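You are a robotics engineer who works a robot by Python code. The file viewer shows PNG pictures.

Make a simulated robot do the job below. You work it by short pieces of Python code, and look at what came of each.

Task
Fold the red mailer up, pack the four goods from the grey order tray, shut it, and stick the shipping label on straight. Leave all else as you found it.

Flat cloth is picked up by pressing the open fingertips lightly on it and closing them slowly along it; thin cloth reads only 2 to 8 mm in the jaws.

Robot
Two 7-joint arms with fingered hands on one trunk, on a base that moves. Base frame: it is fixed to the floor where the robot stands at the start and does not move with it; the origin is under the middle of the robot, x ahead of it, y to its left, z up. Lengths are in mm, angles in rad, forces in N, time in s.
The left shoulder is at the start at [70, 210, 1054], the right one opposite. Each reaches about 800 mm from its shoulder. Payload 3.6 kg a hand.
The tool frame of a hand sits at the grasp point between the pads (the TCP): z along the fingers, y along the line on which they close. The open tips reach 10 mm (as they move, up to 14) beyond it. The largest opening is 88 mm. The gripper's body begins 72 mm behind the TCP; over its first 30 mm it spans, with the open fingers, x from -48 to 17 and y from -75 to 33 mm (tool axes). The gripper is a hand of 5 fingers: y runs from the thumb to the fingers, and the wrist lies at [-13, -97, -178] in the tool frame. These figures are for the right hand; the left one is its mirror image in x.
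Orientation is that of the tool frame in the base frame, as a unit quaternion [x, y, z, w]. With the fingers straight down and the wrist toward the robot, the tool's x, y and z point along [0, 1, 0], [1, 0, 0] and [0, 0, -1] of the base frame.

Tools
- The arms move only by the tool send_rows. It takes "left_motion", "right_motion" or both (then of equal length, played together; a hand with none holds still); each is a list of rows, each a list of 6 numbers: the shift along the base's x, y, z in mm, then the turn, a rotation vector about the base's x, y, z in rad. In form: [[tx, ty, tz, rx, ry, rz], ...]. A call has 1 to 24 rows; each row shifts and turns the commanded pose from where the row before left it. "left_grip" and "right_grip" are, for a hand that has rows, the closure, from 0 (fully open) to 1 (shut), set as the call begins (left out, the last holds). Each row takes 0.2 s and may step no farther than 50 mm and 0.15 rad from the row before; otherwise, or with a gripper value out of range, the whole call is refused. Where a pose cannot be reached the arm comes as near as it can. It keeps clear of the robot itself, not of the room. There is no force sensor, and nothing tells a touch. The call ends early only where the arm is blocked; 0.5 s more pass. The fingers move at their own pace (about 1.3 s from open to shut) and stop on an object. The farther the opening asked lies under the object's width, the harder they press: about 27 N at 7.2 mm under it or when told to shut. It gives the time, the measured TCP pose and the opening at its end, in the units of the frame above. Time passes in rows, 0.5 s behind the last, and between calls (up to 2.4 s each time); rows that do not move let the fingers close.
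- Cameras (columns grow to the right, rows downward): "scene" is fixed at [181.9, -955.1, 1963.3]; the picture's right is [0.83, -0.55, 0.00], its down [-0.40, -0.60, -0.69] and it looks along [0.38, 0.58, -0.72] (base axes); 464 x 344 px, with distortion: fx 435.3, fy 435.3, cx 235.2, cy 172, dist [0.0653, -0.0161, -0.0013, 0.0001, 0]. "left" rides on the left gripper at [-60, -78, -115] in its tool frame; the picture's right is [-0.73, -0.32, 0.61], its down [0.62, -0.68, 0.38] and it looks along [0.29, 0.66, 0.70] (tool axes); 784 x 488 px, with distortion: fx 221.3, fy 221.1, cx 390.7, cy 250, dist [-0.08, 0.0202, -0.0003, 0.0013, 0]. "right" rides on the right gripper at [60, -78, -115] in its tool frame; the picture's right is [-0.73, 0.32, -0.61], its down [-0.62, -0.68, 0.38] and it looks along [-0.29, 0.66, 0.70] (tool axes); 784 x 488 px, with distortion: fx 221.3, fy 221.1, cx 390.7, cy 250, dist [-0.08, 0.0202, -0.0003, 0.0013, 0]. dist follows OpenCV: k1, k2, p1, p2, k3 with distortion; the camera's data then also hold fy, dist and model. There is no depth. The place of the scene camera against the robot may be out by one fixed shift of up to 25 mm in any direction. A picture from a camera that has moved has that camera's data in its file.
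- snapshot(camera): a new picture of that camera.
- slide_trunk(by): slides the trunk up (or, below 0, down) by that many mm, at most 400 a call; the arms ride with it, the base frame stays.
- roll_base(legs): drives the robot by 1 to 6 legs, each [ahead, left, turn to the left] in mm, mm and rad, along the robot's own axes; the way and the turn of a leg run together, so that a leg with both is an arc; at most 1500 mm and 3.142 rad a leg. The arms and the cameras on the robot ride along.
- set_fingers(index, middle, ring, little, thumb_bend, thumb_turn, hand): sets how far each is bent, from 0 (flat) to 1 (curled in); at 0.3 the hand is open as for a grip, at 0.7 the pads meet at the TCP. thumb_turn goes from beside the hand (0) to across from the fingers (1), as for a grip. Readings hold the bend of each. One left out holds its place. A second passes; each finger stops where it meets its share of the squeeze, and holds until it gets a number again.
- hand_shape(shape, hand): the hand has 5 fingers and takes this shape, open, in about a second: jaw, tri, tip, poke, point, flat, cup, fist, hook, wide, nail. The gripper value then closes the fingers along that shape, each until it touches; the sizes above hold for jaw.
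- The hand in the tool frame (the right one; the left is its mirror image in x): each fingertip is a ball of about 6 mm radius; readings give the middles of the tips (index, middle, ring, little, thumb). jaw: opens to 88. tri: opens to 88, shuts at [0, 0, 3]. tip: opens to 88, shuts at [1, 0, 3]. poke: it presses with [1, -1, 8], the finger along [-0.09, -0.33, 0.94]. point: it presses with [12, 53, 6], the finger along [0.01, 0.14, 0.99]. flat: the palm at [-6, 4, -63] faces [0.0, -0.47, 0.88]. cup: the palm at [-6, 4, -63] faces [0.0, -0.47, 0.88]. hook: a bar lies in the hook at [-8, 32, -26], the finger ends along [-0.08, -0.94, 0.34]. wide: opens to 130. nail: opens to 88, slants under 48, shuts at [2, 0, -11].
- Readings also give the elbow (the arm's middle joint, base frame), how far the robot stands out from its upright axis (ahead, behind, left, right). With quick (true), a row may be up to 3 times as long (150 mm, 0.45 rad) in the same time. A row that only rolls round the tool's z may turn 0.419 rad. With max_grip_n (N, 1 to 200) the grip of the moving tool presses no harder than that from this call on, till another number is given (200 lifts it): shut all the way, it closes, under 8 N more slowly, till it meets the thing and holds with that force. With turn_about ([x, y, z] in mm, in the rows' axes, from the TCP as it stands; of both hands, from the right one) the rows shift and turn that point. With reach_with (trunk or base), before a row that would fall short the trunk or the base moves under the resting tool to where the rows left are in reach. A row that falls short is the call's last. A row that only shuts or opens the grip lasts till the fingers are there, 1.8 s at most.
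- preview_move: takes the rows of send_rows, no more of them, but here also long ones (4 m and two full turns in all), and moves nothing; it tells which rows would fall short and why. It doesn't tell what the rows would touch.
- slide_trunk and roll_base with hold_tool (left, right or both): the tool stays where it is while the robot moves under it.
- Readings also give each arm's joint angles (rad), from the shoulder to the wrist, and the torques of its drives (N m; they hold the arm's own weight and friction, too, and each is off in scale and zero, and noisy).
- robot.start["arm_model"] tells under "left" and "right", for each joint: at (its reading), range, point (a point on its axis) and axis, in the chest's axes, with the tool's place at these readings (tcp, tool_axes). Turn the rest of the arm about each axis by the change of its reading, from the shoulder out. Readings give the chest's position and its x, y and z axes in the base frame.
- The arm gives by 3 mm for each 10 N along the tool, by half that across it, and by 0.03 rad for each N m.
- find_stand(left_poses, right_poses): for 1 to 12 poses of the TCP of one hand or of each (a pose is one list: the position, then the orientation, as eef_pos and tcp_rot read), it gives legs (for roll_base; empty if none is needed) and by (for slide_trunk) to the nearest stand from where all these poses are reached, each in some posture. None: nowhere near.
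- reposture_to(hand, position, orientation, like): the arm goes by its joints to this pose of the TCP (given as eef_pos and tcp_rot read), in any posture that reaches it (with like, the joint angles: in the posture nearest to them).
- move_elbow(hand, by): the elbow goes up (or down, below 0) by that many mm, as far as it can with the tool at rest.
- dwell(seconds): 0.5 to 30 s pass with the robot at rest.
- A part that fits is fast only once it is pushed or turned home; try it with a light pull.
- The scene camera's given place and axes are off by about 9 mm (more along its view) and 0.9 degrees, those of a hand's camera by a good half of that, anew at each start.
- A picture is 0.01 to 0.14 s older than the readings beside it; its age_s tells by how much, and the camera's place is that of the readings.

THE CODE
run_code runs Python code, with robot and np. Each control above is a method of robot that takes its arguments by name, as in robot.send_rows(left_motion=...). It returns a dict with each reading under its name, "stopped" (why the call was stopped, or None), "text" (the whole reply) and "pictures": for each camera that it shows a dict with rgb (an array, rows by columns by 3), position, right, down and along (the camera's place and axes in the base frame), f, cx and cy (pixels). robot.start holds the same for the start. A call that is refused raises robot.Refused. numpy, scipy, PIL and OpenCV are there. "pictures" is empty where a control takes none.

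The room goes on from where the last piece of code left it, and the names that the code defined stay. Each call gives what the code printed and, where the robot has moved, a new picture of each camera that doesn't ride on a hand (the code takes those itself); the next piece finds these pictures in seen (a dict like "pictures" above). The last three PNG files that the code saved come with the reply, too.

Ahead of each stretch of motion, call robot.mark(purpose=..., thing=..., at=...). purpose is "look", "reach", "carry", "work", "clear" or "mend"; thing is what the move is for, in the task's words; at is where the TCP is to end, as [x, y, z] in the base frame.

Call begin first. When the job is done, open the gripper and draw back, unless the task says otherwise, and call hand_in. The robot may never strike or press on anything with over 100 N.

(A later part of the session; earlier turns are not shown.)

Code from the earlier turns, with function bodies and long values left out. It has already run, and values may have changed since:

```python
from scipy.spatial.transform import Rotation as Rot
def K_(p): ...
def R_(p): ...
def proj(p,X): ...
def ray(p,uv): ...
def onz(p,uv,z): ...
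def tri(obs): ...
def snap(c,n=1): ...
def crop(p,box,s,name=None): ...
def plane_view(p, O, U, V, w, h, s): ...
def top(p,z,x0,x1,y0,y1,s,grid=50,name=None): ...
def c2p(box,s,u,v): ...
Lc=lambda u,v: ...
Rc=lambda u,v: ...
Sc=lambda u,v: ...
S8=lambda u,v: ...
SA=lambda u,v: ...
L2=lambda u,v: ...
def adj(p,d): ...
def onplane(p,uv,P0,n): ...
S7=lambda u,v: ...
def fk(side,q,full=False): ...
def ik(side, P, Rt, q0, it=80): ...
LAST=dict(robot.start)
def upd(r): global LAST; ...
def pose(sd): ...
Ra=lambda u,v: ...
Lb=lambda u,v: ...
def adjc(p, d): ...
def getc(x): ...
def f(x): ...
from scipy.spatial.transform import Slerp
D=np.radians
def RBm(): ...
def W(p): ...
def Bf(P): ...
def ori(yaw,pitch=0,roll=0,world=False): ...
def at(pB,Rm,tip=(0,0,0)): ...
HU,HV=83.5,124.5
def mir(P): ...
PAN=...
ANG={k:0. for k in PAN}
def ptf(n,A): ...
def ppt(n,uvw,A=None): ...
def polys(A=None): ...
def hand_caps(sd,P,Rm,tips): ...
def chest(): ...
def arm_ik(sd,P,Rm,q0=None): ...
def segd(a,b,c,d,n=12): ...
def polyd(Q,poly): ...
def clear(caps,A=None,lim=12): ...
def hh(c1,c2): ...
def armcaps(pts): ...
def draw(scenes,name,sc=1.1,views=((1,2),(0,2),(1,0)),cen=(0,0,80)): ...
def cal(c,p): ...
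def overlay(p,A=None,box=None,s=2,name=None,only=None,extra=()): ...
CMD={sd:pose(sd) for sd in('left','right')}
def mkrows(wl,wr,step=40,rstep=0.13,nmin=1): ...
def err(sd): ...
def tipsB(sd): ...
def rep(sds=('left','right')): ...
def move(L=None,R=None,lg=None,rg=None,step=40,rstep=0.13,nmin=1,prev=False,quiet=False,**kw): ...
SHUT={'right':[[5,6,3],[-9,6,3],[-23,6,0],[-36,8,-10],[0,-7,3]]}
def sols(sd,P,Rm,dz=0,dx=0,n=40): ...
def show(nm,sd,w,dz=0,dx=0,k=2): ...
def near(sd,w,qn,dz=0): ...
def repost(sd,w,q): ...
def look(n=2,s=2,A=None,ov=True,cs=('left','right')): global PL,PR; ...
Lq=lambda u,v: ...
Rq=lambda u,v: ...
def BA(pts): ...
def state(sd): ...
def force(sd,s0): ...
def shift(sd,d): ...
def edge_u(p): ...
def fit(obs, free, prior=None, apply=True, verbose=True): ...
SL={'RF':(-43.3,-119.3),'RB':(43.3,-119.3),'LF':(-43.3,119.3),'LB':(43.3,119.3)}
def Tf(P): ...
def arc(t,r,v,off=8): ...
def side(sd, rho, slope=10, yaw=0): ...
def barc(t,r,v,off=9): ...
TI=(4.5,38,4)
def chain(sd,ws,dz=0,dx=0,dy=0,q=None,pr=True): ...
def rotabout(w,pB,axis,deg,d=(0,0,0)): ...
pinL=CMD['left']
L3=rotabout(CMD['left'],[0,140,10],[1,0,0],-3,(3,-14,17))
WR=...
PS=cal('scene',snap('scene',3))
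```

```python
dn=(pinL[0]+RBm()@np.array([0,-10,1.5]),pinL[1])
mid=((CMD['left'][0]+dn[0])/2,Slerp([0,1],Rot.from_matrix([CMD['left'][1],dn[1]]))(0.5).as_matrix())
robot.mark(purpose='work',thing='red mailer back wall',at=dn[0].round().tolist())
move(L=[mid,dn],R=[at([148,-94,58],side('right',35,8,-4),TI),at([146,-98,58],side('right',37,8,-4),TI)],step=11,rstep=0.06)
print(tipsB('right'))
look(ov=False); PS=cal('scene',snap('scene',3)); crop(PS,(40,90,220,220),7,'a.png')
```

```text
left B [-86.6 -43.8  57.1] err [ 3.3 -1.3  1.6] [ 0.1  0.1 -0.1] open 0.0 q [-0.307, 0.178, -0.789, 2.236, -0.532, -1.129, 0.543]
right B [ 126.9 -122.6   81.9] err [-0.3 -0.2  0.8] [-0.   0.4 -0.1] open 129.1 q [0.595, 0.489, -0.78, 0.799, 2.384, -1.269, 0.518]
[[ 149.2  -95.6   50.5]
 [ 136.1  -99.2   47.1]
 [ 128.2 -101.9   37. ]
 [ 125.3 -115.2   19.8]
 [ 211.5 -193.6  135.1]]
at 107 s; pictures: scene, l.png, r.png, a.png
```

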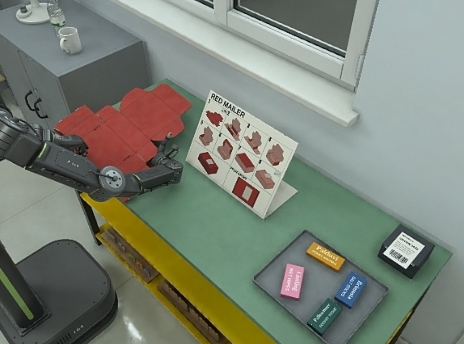

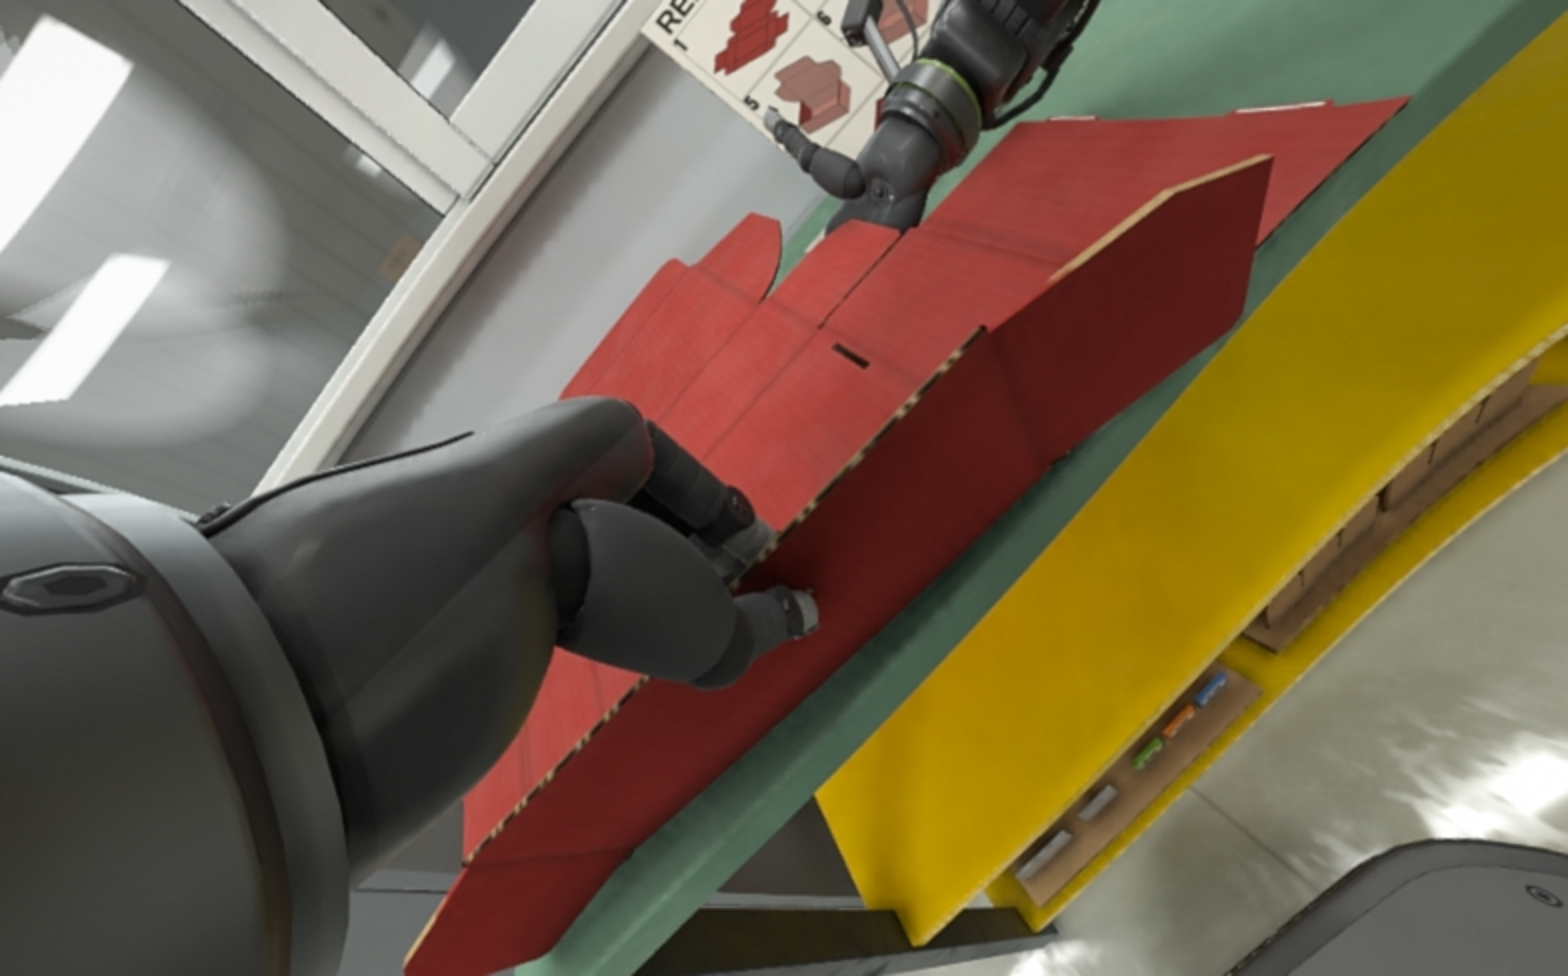

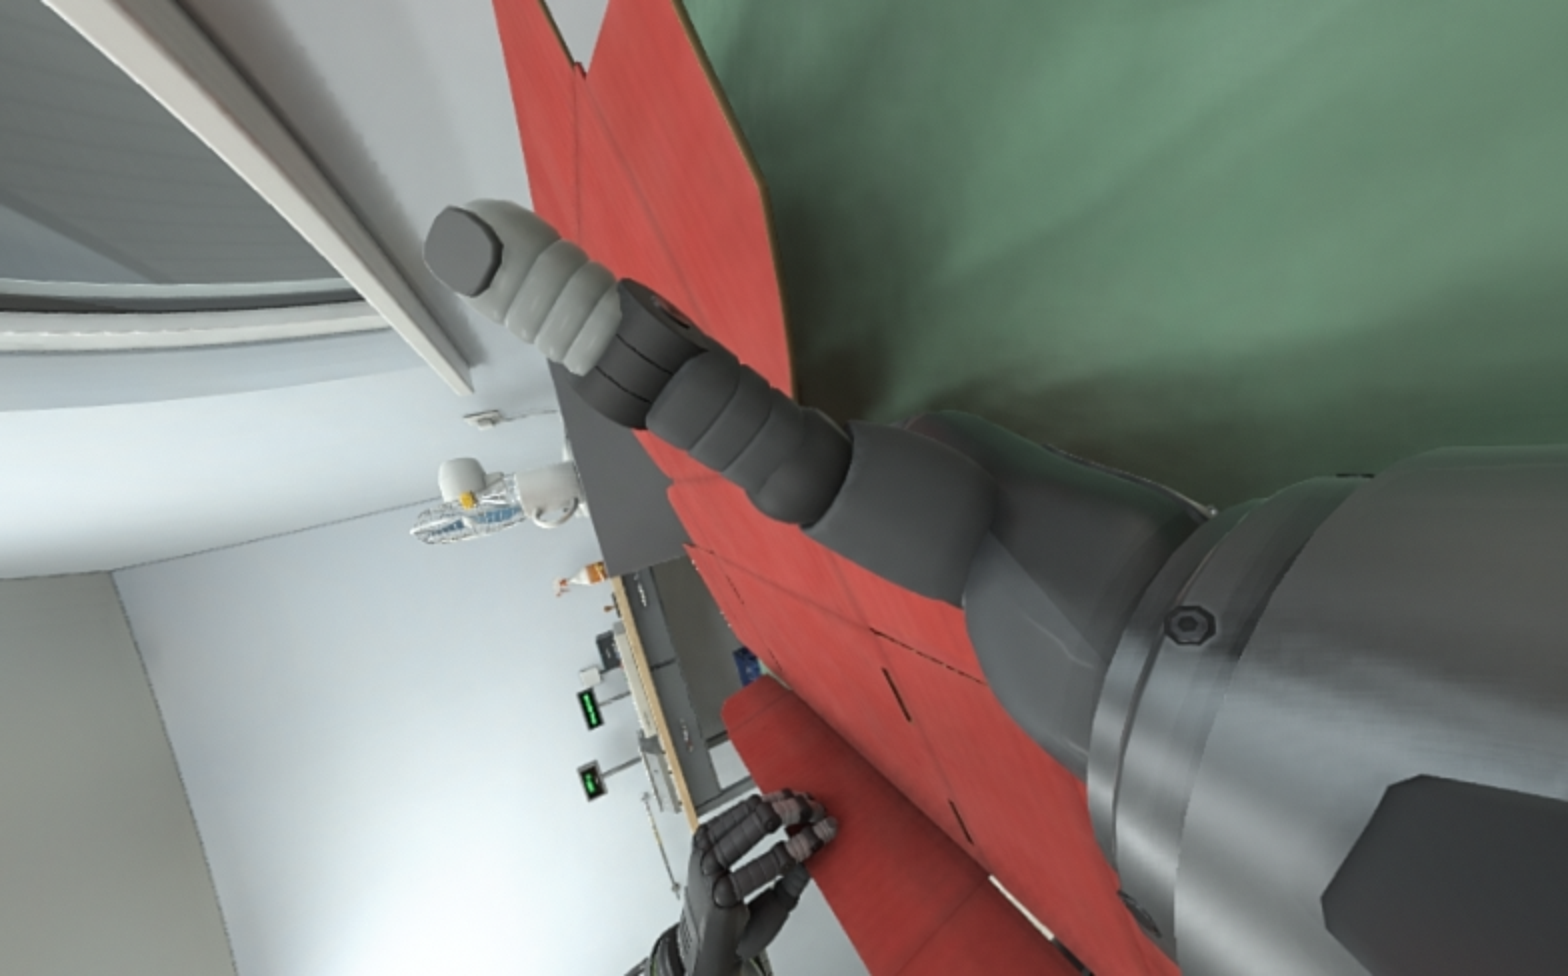

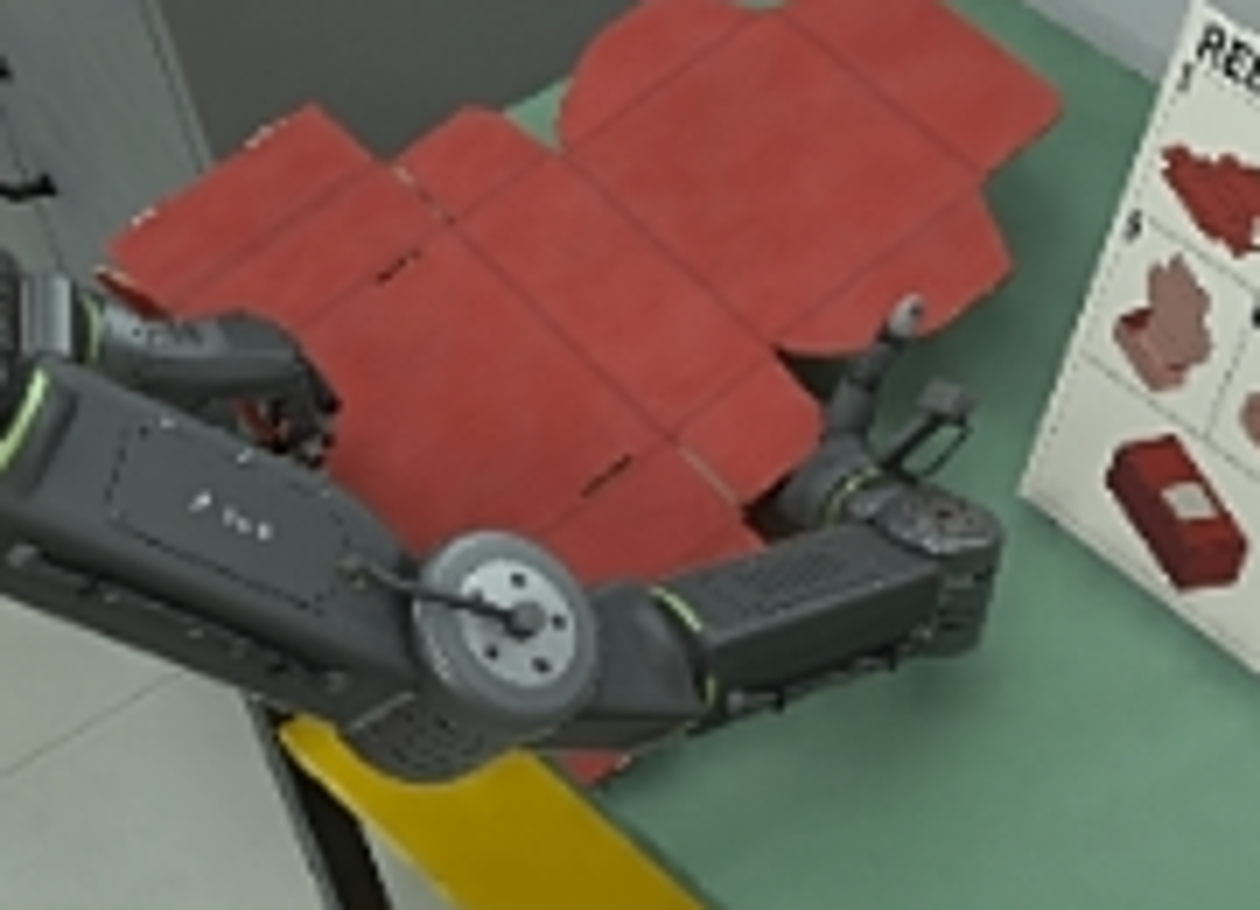

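```python
ANG['pitch']=14.; ANG['roll']=0.
def ptf(n,A):
    par,hp,ax,_=PAN[n]
    if par is None:
        Ri=Rot.from_rotvec([D(A.get('roll',0)),0,0]).as_matrix()@Rot.from_rotvec([0,-D(A.get('pitch',0)),0]).as_matrix(); h=np.array([-HU,0,0.]); return Ri,h-Ri@h+[0,0,A.get('lift',0)]
    Rp,tp=ptf(par,A); Ri=Rot.from_rotvec(np.r_[ax,0]*D(A[n])).as_matrix(); h=np.r_[hp,0.]
    return Rp@Ri, Rp@(h-Ri@h)+tp
ANG['lift']=0.
SB=lambda u,v:c2p((40,90),7,u,v)
fit([(PL,L2(851,355),'base',SL['RB']),(PL,L2(1018,124),'inR',(76.5,-286.5)),(PL,L2(1409,97),'inR',(-76.5,-286.5)),(PL,L2(853,220),'eBR',(142,-200)),(PL,L2(751,213),'duR',(288,-183)),(PL,L2(778,220),'duR',(229,-183)),(PL,L2(982,327),'front',(-159,-123)),(PL,L2(463,862),'front',(-159,123,-3)),(PL,L2(1053,464),'base',(-83.5,-124,-3)),(PL,L2(629,855),'base',(-83.5,124,-3)),
 (PR,L2(897,694),'base',SL['RB']),(PR,L2(960,820),'base',SL['RF']),(PR,L2(763,184),'duR',(229,-183)),(PR,L2(872,630),'base',(83.5,-124)),(PR,L2(683,545),'inL',(76.5,286.5)),(PS,SB(312,102),'inL',(76.5,286.5)),(PS,SB(398,267),'base',SL['LB']),(PS,SB(1012,266),'duR',(288,-183)),(PS,SB(606,477),'base',SL['RB'])],['x','y','th','front','pitch','roll','lift','back','lid'])
print(tipsB('right'),tipsB('left'),Tf(W([[-83,124,0],[-83,-124,0],[-76,-287,0],[-76,287,0],[76,287,0]])))
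overlay(PL,name='l.png',s=2);
```

```text
{'x': 433.7, 'y': 430.3, 'th': 7.2, 'front': 96.7, 'pitch': 14.4, 'roll': 0.1, 'lift': 1.7, 'back': 0.0, 'lid': 0.7} res [1.4 1.4 0.7 1.5 1.4 0.3 3.6 1.3 2.8 6.  3.5 3.1 7.  1.7 0.9 0.5 0.7 0.3 0.6]
[[ 140.1 -111.9   50.5]
 [ 126.6 -113.9   47.1]
 [ 118.5 -115.6   37. ]
 [ 114.  -128.4   19.8]
 [ 189.8 -216.8  135.1]] [[-86.3 -38.4  53.5]
 [-83.  -23.1  55. ]
 [-83.6  -8.5  57. ]
 [-84.7   3.6  65.9]
 [-94.1 -30.1  53.2]] [[  27.7 -109.3]
 [   6.5 -356.4]
 [  -0.5 -519.4]
 [  48.7   52.5]
 [ 200.1   39.5]]
at 107 s; pictures: l.png
```

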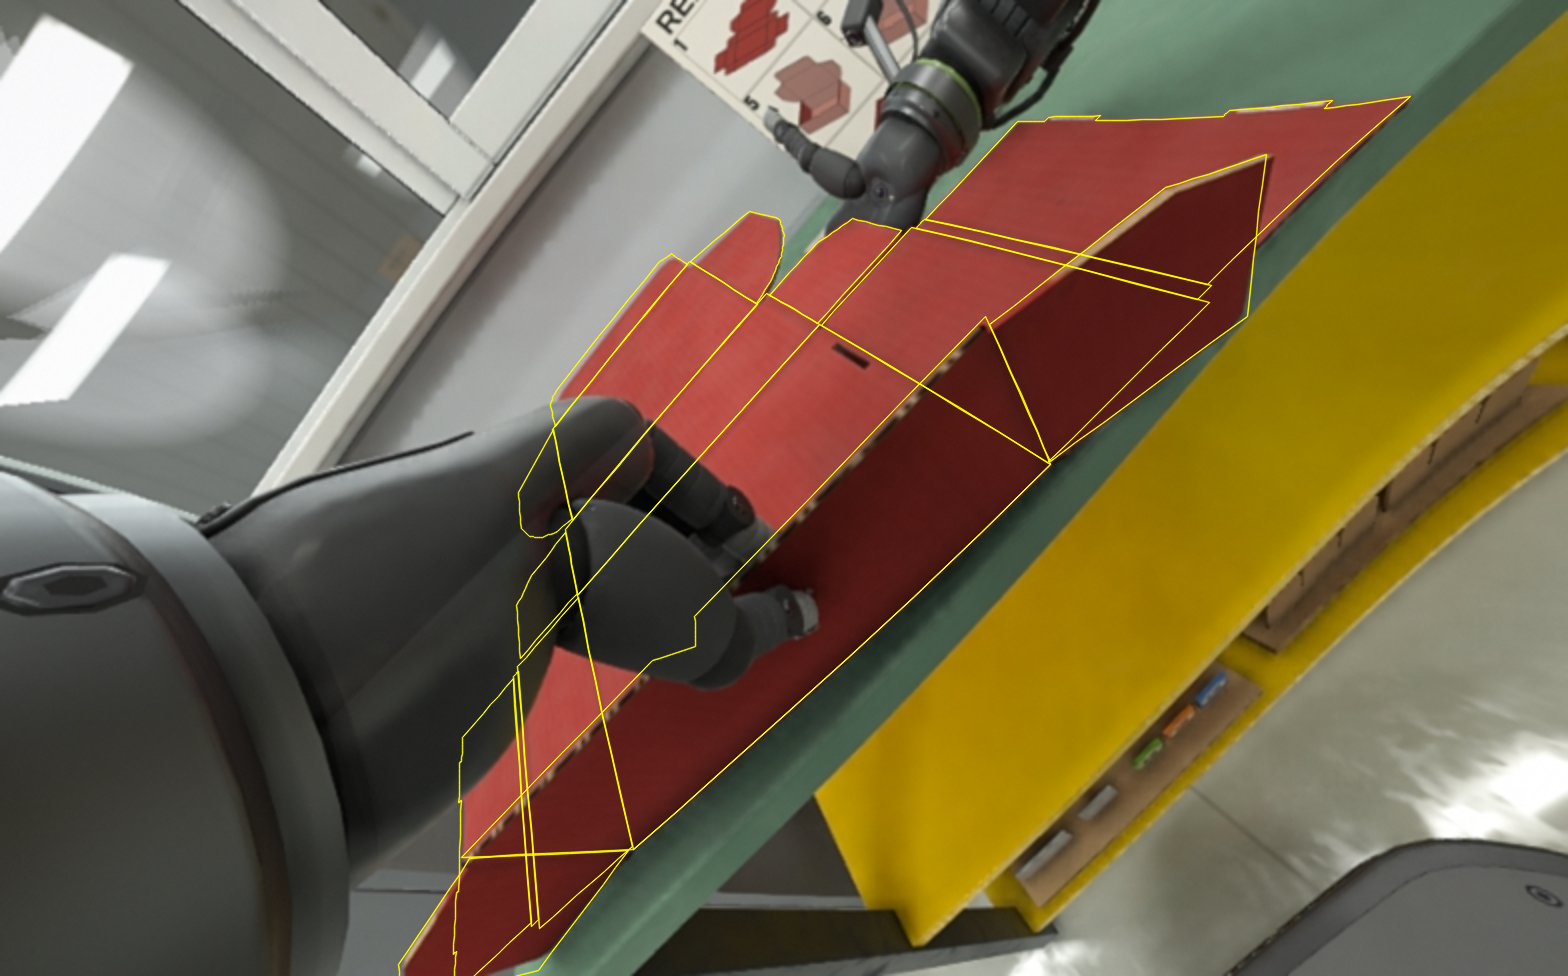

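```python
def hand_caps(sd,P,Rm,tips):
    s=1 if sd=='right' else -1; M=np.array([s,1,1.]); T=lambda p:P+Rm@(np.array(p,float)*M)
    tips=np.array(tips,float)*M; c=[]
    c.append(('wrist',T([-13,-97,-178]),T([-13,-90,-169]),42)); c.append(('flange',T([-13,-70,-142]),T([-13,-62,-131]),30))
    mcp=[(4,20,-60),(-10,22,-59),(-24,20,-60),(-38,16,-65)]
    for m_,x0 in zip(mcp,(0,-9,-18,-28)): c.append(('palm',T([x0,-40,-108]),T(m_),12))
    for i,m_ in enumerate(mcp):
        m_=np.array(m_,float); t=tips[i]; d=t-m_; Ld=np.linalg.norm(d); Lf=76 if i<3 else 63
        h=np.sqrt(max(0,(Lf/2)**2-(Ld/2)**2)); n=np.cross([1,0,0],d/Ld); n=-n/np.linalg.norm(n)
        k=m_+d/2+n*h*0.9
        c.append(('f%d'%i,T(m_),T(k),7.5)); c.append(('t%d'%i,T(k),T(t),6))
    t=tips[4]
    if t[0]>40: b=np.array([10,-22,-80.]); k=b+(t-b)*0.6
    else:
        b=np.array([2,-20,-75.]); d=t-b; Ld=np.linalg.norm(d); h=np.sqrt(max(0,42**2-(Ld/2)**2)); n=np.cross([1,0,0],d/Ld); k=b+d*0.6+n*h*0.8
    c.append(('thb',T(b),T(b+(k-b)*0.5),14)); c.append(('th',T(b),T(k),8)); c.append(('t4',T(k),T(t),6.5))
    c.append(('cam',T([60,-78,-115]),T([64,-88,-126]),19))
    return c
tR=np.array(LAST['right_fingertips']); TI=(4.8,41,4.2)
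w1=at([141,-100,58],side('right',42,8,0),TI)
for nm,w in(('now',CMD['right']),('w1',w1)):
    print(nm,Bf(w[0]+w[1]@TI).round(1),clear(hand_caps('right',*w,tR),ANG,8),'flat',clear(hand_caps('right',*w,tR),dict(ANG,pitch=0,back=50),8))
chain('right',[w1]); oHL=ori(-15,2)
robot.mark(purpose='work',thing='red mailer back wall',at=at([-36,-25,0],oHL,(0,0,9))[0].round().tolist())
move(L=[CMD['left']],R=[w1],lg=0.6,nmin=3)
move(L=[shift('left',[0,0,58])],step=20)
print(tipsB('right'))
look(ov=False); PS=cal('scene',snap('scene',3)); crop(PS,(40,70,220,220),7,'a.png')
```

```text
now [ 138.3 -112.3   56.1] {('t0', 'back'): 3, ('t1', 'back'): 3, ('palm', 'eBR'): -4, ('f0', 'eBR'): 5, ('t0', 'eBR'): 8, ('t1', 'eBR'): 8} flat {('t0', 'back'): 7, ('t1', 'back'): -1, ('t2', 'back'): -1, ('t3', 'back'): 7, ('t0', 'lid'): 7, ('palm', 'eBR'): -8, ('t1', 'eBR'): 4, ('f2', 'eBR'): 5, ('t2', 'eBR'): 3, ('f3', 'eBR'): 1, ('t3', 'eBR'): 7, ('t0', 'duR'): 8}
w1 [ 141. -100.   58.] {('t0', 'back'): 2, ('t1', 'back'): 3, ('t0', 'lid'): 7, ('palm', 'eBR'): -5, ('f0', 'eBR'): 5, ('thb', 'eBR'): 8} flat {('t0', 'back'): 8, ('t1', 'back'): 1, ('t2', 'back'): 2, ('t0', 'lid'): 8, ('t1', 'lid'): 7, ('palm', 'eBR'): -4}
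[ 0.67  0.42 -0.8   0.66  2.35 -1.35  0.4 ] err 0.1 0.0 mg 0.06 elb [ -55. -577.] 989.0 wr [ 199. -577.] 842.0
left B [-87.5 -31.1  57.1] err [ 3.2 -1.3  1.6] [ 0.3  0.1 -0.1] open 25.1 q [-0.305, 0.178, -0.789, 2.236, -0.531, -1.131, 0.541]
right B [ 116.6 -125.2   82.1] err [-0.6 -0.2  1.1] [ 0.2  0.  -0.1] open 128.9 q [0.663, 0.421, -0.789, 0.665, 2.353, -1.354, 0.403]
left B [-90.8 -31.3 113.4] err [-0.1 -1.5 -0.1] [ 0.3  0.1 -0.1] open 35.1 q [-0.26, 0.126, -0.813, 2.391, -0.51, -1.332, 0.431]
[[ 143.8 -102.    62.5]
 [ 129.7 -102.7   48.7]
 [ 123.3 -104.5   37.8]
 [ 121.2 -117.5   20.3]
 [ 191.8 -201.4  142.1]]
at 110 s; pictures: scene, l.png, r.png, a.png
```

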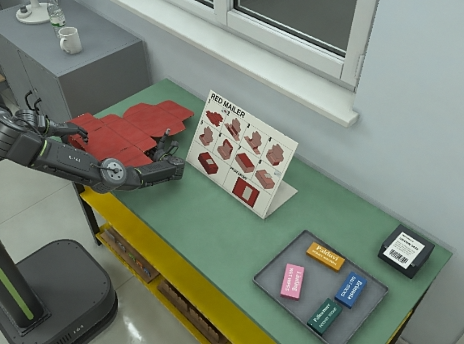

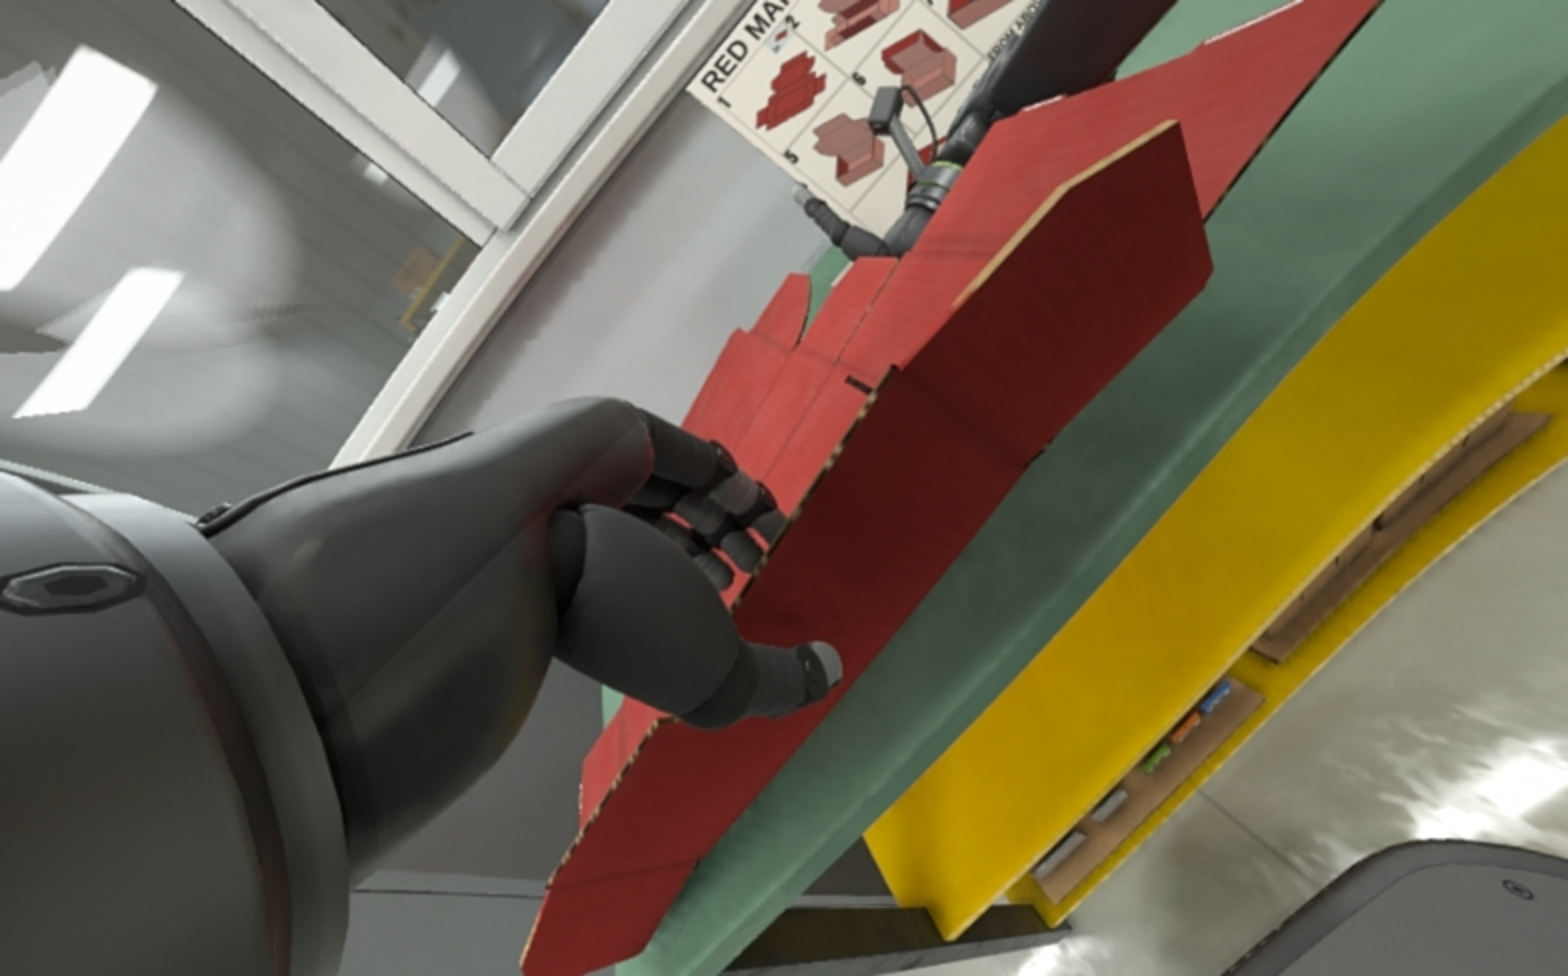

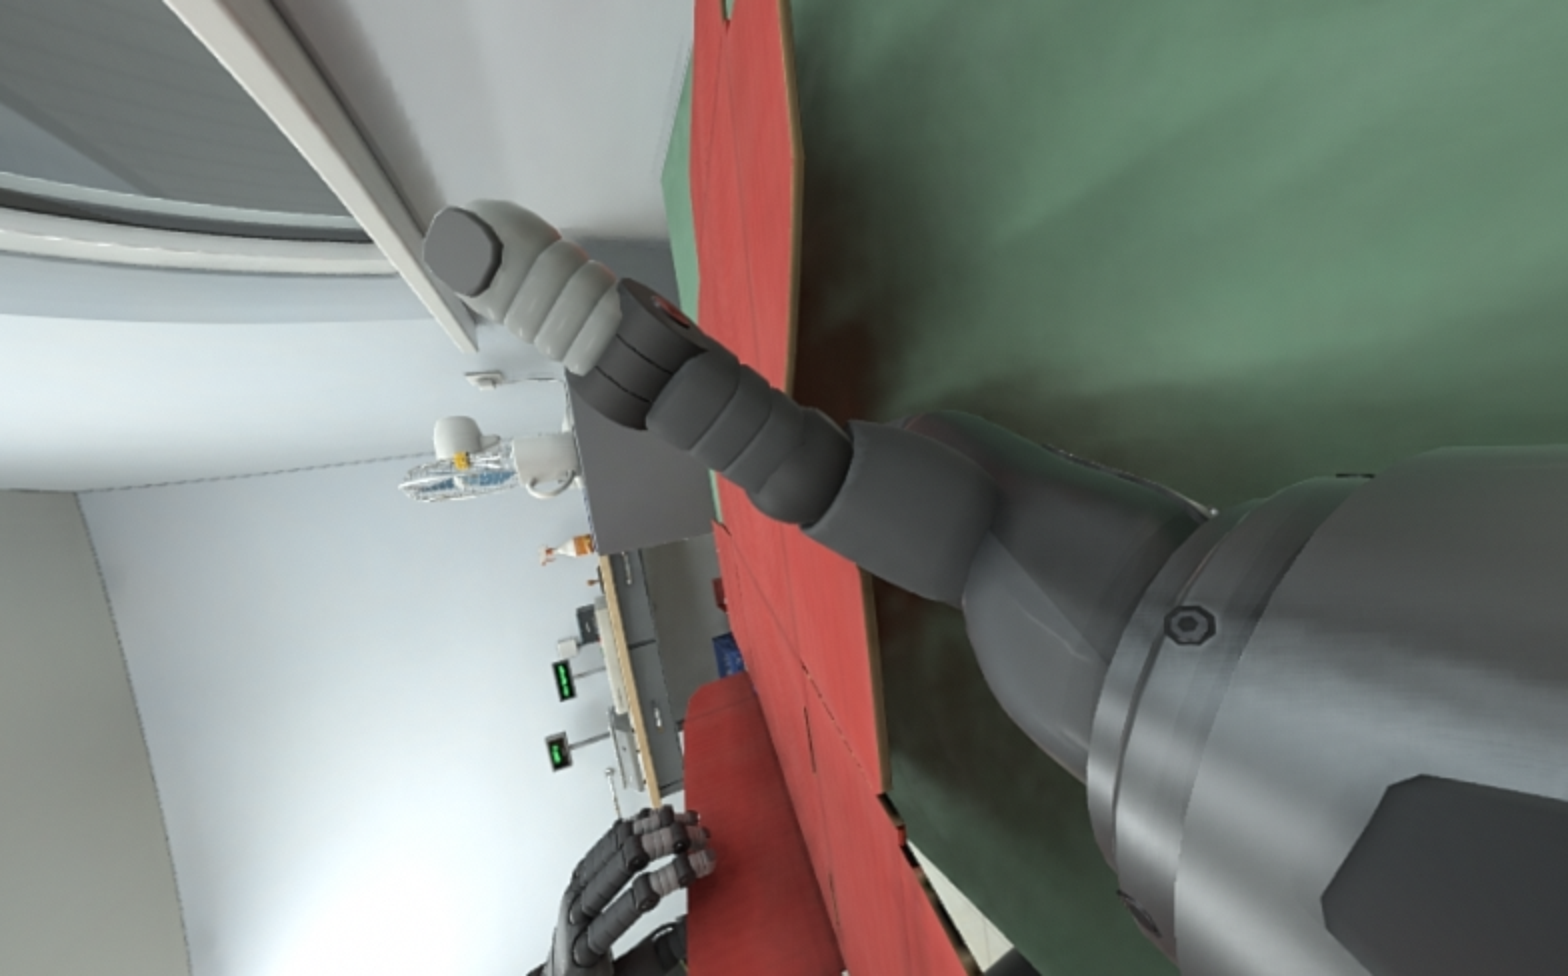

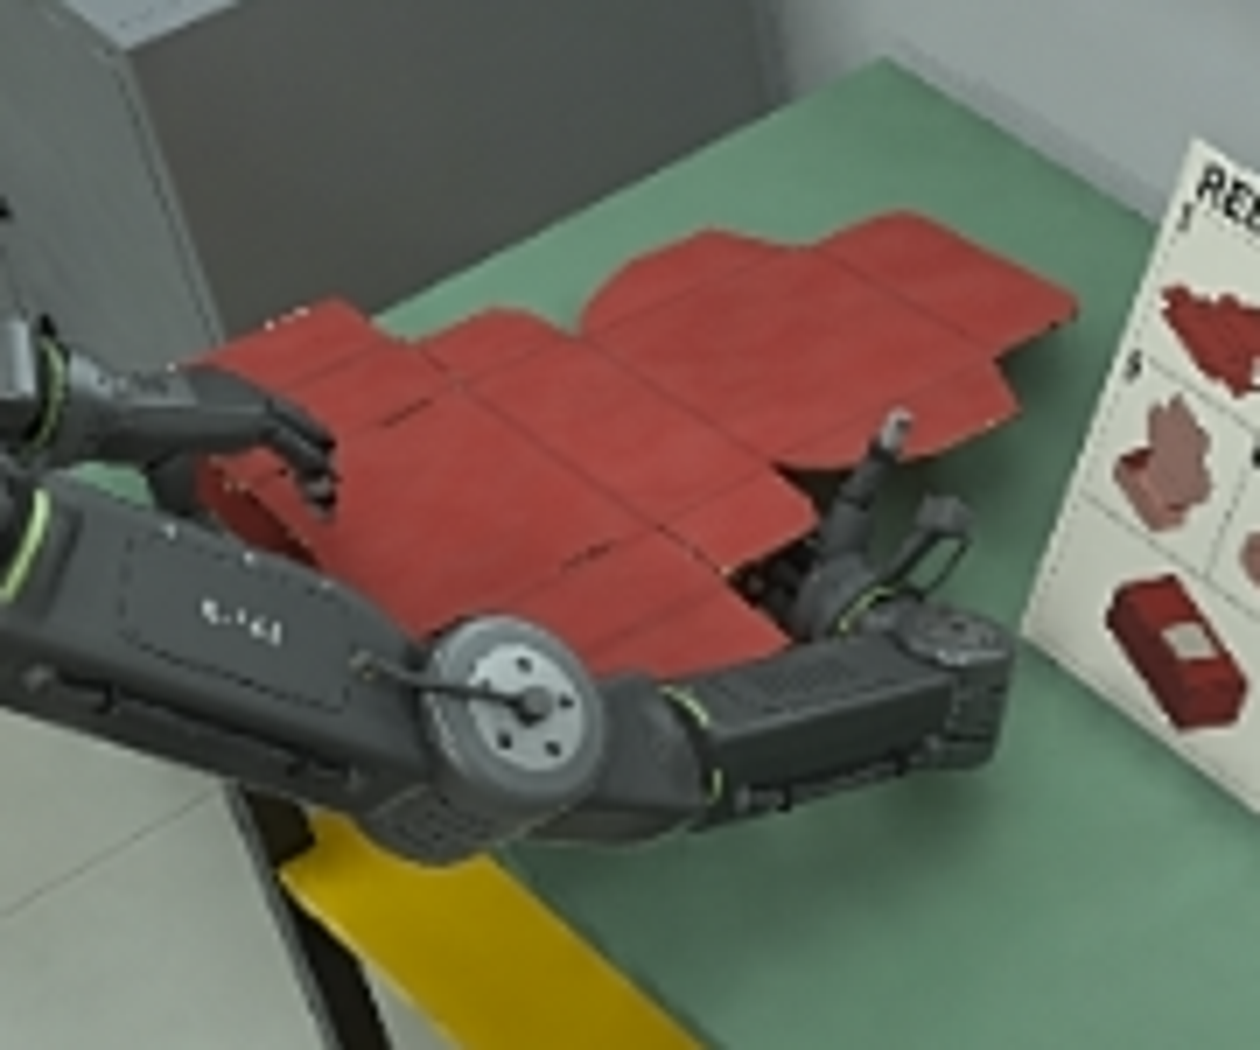

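```python
SB2=lambda u,v:c2p((40,70),7,u,v)
ANG.update(pitch=0,roll=-15,lift=35,front=87)
fit([(PL,L2(857,384),'base',SL['RB']),(PL,L2(995,122),'inR',(76.5,-286.5)),(PL,L2(862,257),'eBR',(142,-200)),(PL,L2(790,273),'duR',(288,-183)),(PL,L2(811,276),'duR',(229,-183)),(PL,L2(891,366),'front',(-159,-123)),(PL,L2(547,882),'front',(-159,123,-3)),(PL,L2(1027,465),'base',(-83.5,-124,-3)),(PL,L2(697,863),'base',(-83.5,124,-3)),
 (PR,L2(810,740),'base',SL['RB']),(PR,L2(802,160),'duR',(229,-183)),(PR,L2(803,665),'base',(83.5,-124)),(PR,L2(886,790),'eBR',(87,-200)),(PS,SB2(400,412),'base',SL['LB']),(PS,SB2(1020,408),'duR',(288,-183)),(PS,SB2(590,555),'base',SL['RB']),(PS,SB2(710,231),'duL',(288,183))],['x','y','th','front','pitch','roll','lift','back','lid'])
print(ppt('front',[[-159,-30],[-159,20],[-83.5,-124],[-83.5,124]]).round(),ppt('base',[[-36,-20],[83.5,-124],[83.5,124]]).round(),tipsB('left'),tipsB('right'))
Wl=[at([-88,-15,150],ori(-5,14)),at([-45,-5,148],ori(-15,8)),at([-34,-10,75],oHL),at([-36,-20,0],oHL,(0,0,9))]
chain('left',Wl); move(L=Wl,prev=True);
```

```text
{'x': 433.8, 'y': 436.4, 'th': 6.5, 'front': 85.2, 'pitch': 0.9, 'roll': -12.0, 'lift': 45.3, 'back': -1.3, 'lid': -0.2} res [0.6 1.3 0.7 0.4 1.5 2.3 0.6 1.2 5.1 1.6 5.4 3.9 1.1 1.4 0.5 0.7 1.1]
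[[ -91.  -14.  125.]
 [ -91.   35.  115.]
 [ -84. -121.   71.]
 [ -84.  121.   20.]] [[ -36.  -19.   50.]
 [  83. -121.   74.]
 [  83.  122.   22.]] [[ -68.2  -47.5  115.9]
 [ -65.2  -32.4  115.7]
 [ -64.6  -19.   117.6]
 [ -62.9   -6.5  128.9]
 [-114.   -34.3  106.6]] [[ 144.3 -106.3   62.5]
 [ 130.3 -107.2   48.7]
 [ 123.9 -109.    37.8]
 [ 121.9 -122.    20.3]
 [ 193.5 -205.   142.1]]
[-0.29  0.06 -0.76  2.5  -0.55 -1.41  0.35] err 0.0 0.0 mg 0.0 elb [-315.  -52.] 903.0 wr [-120. -203.] 1062.0
[-0.32 -0.4  -0.39  2.41 -0.29 -1.41 -0.36] err 1.6 0.006 mg 0.0 elb [-311. -181.] 932.0 wr [ -54. -181.] 1072.0
[-0.3  -0.39 -0.31  2.19 -0.27 -1.3  -0.32] err 0.0 0.0 mg 0.01 elb [-306. -176.] 928.0 wr [ -26. -194.] 1012.0
[-0.34 -0.35 -0.28  2.01 -0.24 -1.08 -0.28] err 0.1 0.0 mg 0.06 elb [-319. -163.] 926.0 wr [ -29. -203.] 947.0
8 rows; left hand would fall short: row 2, 4 (row 2: the arm would meet the robot's body; short by 4.0 mm and 0.0 rad; another posture of the arm reaches the last pose; with reach_with the robot looks for a place from which the rows are in reach)
left fingertips at the last pose, as now bent (base frame): [[424.0, 403.0, 770.0], [426.0, 418.0, 769.0], [427.0, 431.0, 772.0], [431.0, 444.0, 783.0], [377.0, 415.0, 769.0]]
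at 110 s; pictures: scene
```

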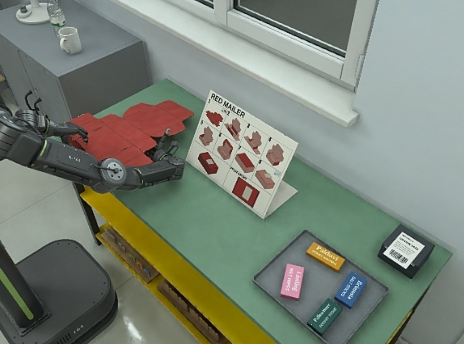

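```python
oHL=ori(-25,3)
Wl=[at([-88,15,140],ori(-22,22)),at([-42,15,138],ori(-32,16)),at([-38,-2,75],ori(-28,6)),at([-40,-14,0],oHL,(0,0,9))]
chain('left',Wl); move(L=Wl,prev=True,step=25)
A_=dict(ANG,pitch=0,roll=0,lift=0,front=87,back=148,lid=-30)
print(clear(hand_caps('left',*Wl[-1],SHUT['left']),A_,6)); print([clear(hand_caps('left',*w,LAST['left_fingertips']),ANG,8) for w in Wl[:2]],clear(hand_caps('left',*Wl[2],SHUT['left']),ANG,8))
```

```text
[-0.35  0.36 -0.55  2.51 -0.1  -1.01  0.23] err 11.9 0.005 mg 0.0 elb [-324.   44.] 921.0 wr [-111. -130.] 1022.0
[-0.04  0.43 -0.53  2.42  0.28 -1.19  0.14] err 0.0 0.0 mg 0.1 elb [-235.   64.] 919.0 wr [ -44. -118.] 1045.0
[-0.02  0.32 -0.62  2.23  0.14 -1.27  0.17] err 0.0 0.0 mg 0.15 elb [-229.   28.] 907.0 wr [ -26. -158.] 1005.0
[-0.07  0.26 -0.66  2.03  0.03 -1.13  0.21] err 0.1 0.0 mg 0.28 elb [-245.   10.] 902.0 wr [ -25. -179.] 945.0
11 rows; left hand would fall short: row 3 (row 3: joint 4 at its end (1 is at the shoulder); short by 20.0 mm and 0.087 rad; another posture of the arm reaches the last pose; with reach_with the robot looks for a place from which the rows are in reach)
left fingertips at the last pose, as now bent (base frame): [[417.0, 405.0, 770.0], [422.0, 419.0, 769.0], [426.0, 431.0, 772.0], [431.0, 443.0, 783.0], [373.0, 425.0, 769.0]]
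{('t0', 'base'): 0, ('t1', 'base'): 0, ('t2', 'base'): 3, ('t4', 'base'): -1, ('palm', 'lid'): 0, ('f3', 'lid'): 4, ('t0', 'table'): 3, ('t1', 'table'): 3, ('t4', 'table'): 2}
[{}, {}] {}
at 110 s; pictures: scene
```

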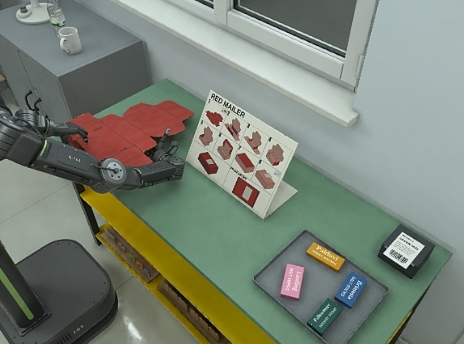

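```python
Wl=[at([-78,-22,147],ori(-10,13)),at([-40,-8,146],ori(-28,12)),at([-37,-8,75],ori(-27,5))]
r=move(L=Wl,prev=True,step=25)
if 'every row is in reach' in r['text']:
    move(L=Wl[:2],step=25); move(L=Wl[2:],lg=1.0,step=14)
    print(tipsB('left')); look(ov=True,cs=('left',))
```

```text
8 rows; every row is in reach
left fingertips at the last pose, as now bent (base frame): [[419.0, 410.0, 837.0], [425.0, 424.0, 836.0], [429.0, 437.0, 839.0], [435.0, 448.0, 850.0], [376.0, 432.0, 834.0]]
left B [-40.   -7.8 146.5] err [-0.   0.2  0.5] [ 0.  -0.2 -0.1] open 34.8 q [0.065, 0.333, -0.644, 2.405, 0.148, -1.388, 0.25]
left B [-36.8  -8.5  73.4] err [ 0.2 -0.5 -1.6] [ 0.3 -0.  -0.2] open 0.0 q [0.03, 0.326, -0.681, 2.211, 0.115, -1.295, 0.244]
[[-35.9 -15.1  69.6]
 [-30.7  -1.1  70.5]
 [-24.2  11.8  73.5]
 [-18.1  22.6  83.1]
 [-39.7  -6.1  71.5]]
at 113 s; pictures: scene, l.png
```

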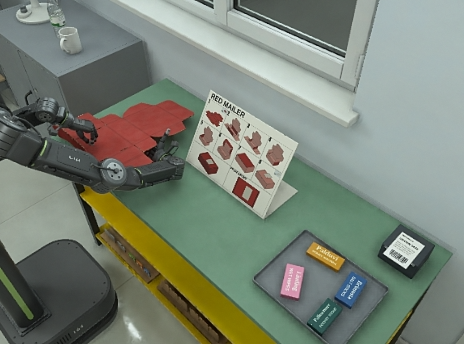

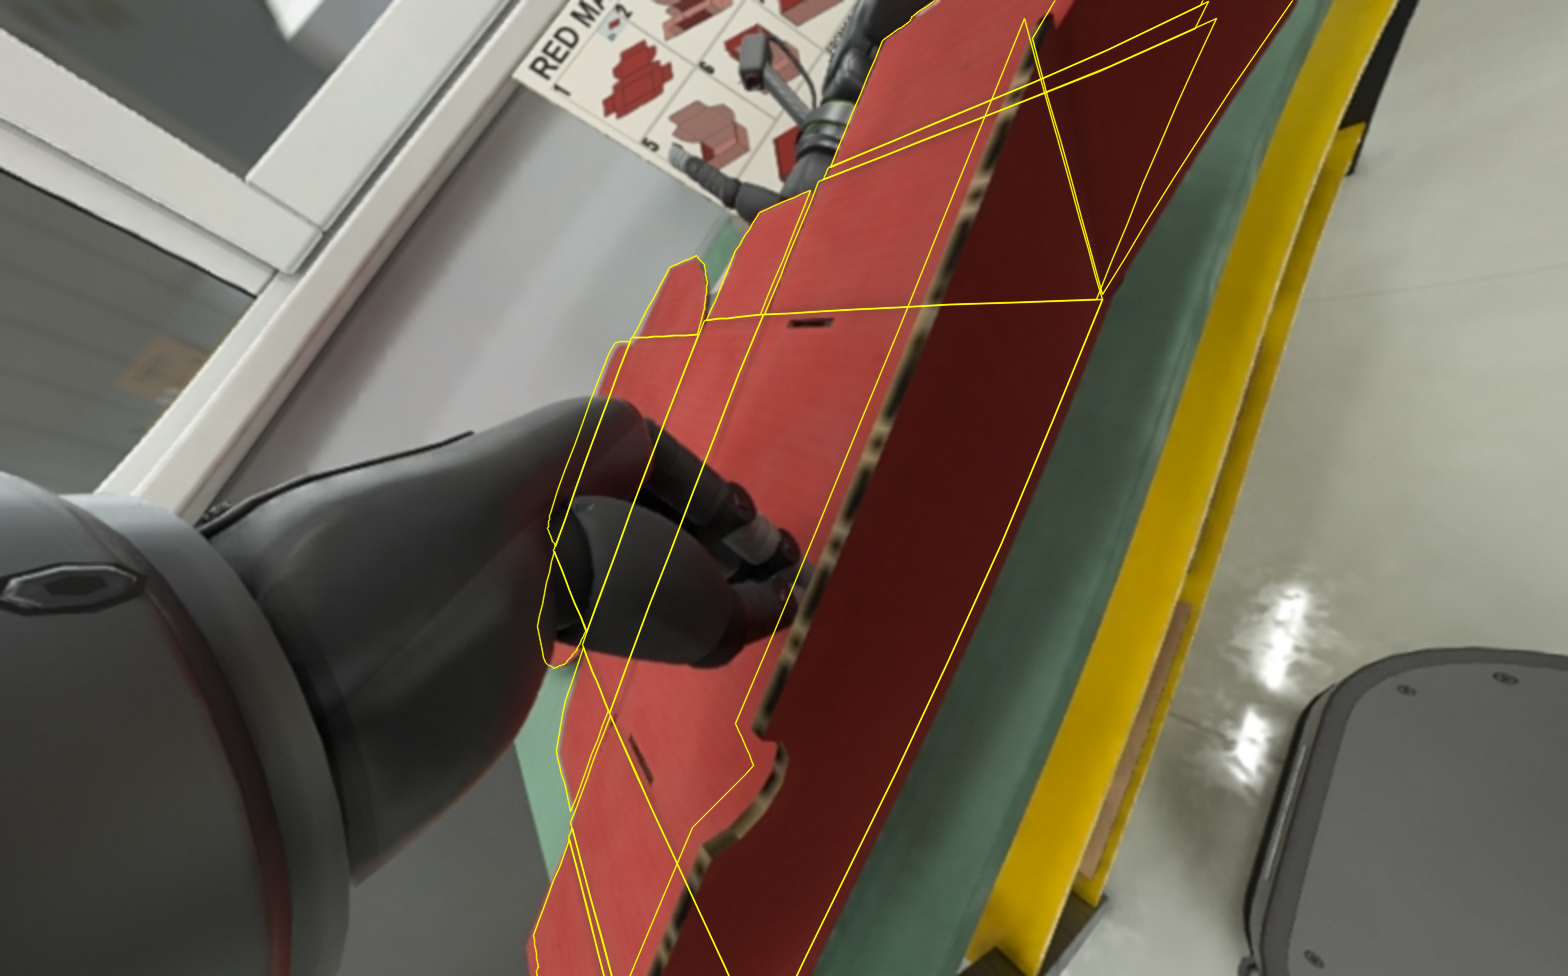

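```python
FL_=dict(ANG,pitch=0,roll=0,lift=0,front=87,lid=0)
planB=[(52,78,55,7,0),(70,74,75,8,0),(90,71,97,10,-2),(110,69,120,13,-2),(130,68,142,17,0),(148,68,160,21,0)]
wsB=[at(barc(t,r,-102),side('right',rho,sl,yw),TI) for t,r,rho,sl,yw in planB]
chain('right',wsB)
for (t,*_),w in zip(planB,wsB): print(t,clear(hand_caps('right',*w,tR),dict(FL_,back=t,lid=min(0,120-t)),7))
```

```text
[ 0.66  0.39 -0.76  0.61  2.34 -1.38  0.14] err 0.0 0.0 mg 0.04 elb [ -54. -568.] 986.0 wr [ 196. -575.] 833.0
[ 0.56  0.47 -0.72  0.86  2.3  -1.28 -0.11] err 0.1 0.0 mg 0.13 elb [ -81. -594.] 976.0 wr [ 180. -574.] 845.0
[ 0.51  0.52 -0.69  1.    2.24 -1.26 -0.42] err 0.1 0.0 mg 0.15 elb [ -96. -607.] 973.0 wr [ 170. -572.] 857.0
[ 0.43  0.57 -0.65  1.16  2.16 -1.2  -0.74] err 0.1 0.0 mg 0.21 elb [-117. -620.] 969.0 wr [ 153. -568.] 867.0
[ 0.34  0.61 -0.61  1.32  2.06 -1.1  -1.02] err 0.0 0.0 mg 0.31 elb [-141. -634.] 965.0 wr [ 129. -562.] 877.0
[ 0.3   0.63 -0.61  1.41  1.97 -1.06 -1.26] err 0.0 0.0 mg 0.35 elb [-152. -639.] 964.0 wr [ 116. -555.] 882.0
52 {('t1', 'back'): 5, ('palm', 'eBR'): 5, ('f3', 'table'): 5, ('t3', 'table'): 6}
70 {('t1', 'back'): 5}
90 {('t1', 'back'): 6}
110 {}
130 {}
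148 {}
at 113 s; pictures: none, as the robot has not moved
```

```python
sL=state('left')
move(L=[at([-38,-12,40],oHL,(0,0,9)),at([-39,-14,18],oHL,(0,0,9)),at([-39,-14,-3],oHL,(0,0,9))],R=[CMD['right'],at([140,-101,58],side('right',48,8,0),TI),wsB[0]],step=9)
print(force('left',sL)[0],tipsB('left')[[0,4]],tipsB('right'))
ANG.update(pitch=0,roll=0,lift=0,back=48,lid=0)
look()
```

```text
left B [-37.5 -16.5  16.3] err [ 2.  -2.7 10.3] [-0.1 -0.5  0. ] open 0.0 q [-0.019, 0.298, -0.707, 2.046, 0.033, -1.14, 0.276]
right B [ 110.6 -129.8   72.7] err [-0.5 -1.7  0. ] [-0.1  0.2 -0.3] open 125.5 q [0.651, 0.393, -0.745, 0.63, 2.323, -1.363, 0.159]
[ 1.8 -0.6 25.6] [[-42.3 -18.9  15.1]
 [-28.  -18.8  20.9]] [[ 142.2 -103.6   55.7]
 [ 130.1 -106.6   43.1]
 [ 126.3 -108.4   31. ]
 [ 127.8 -121.6   13.3]
 [ 172.6 -204.8  147.3]]
at 116 s; pictures: scene, l.png, r.png
```

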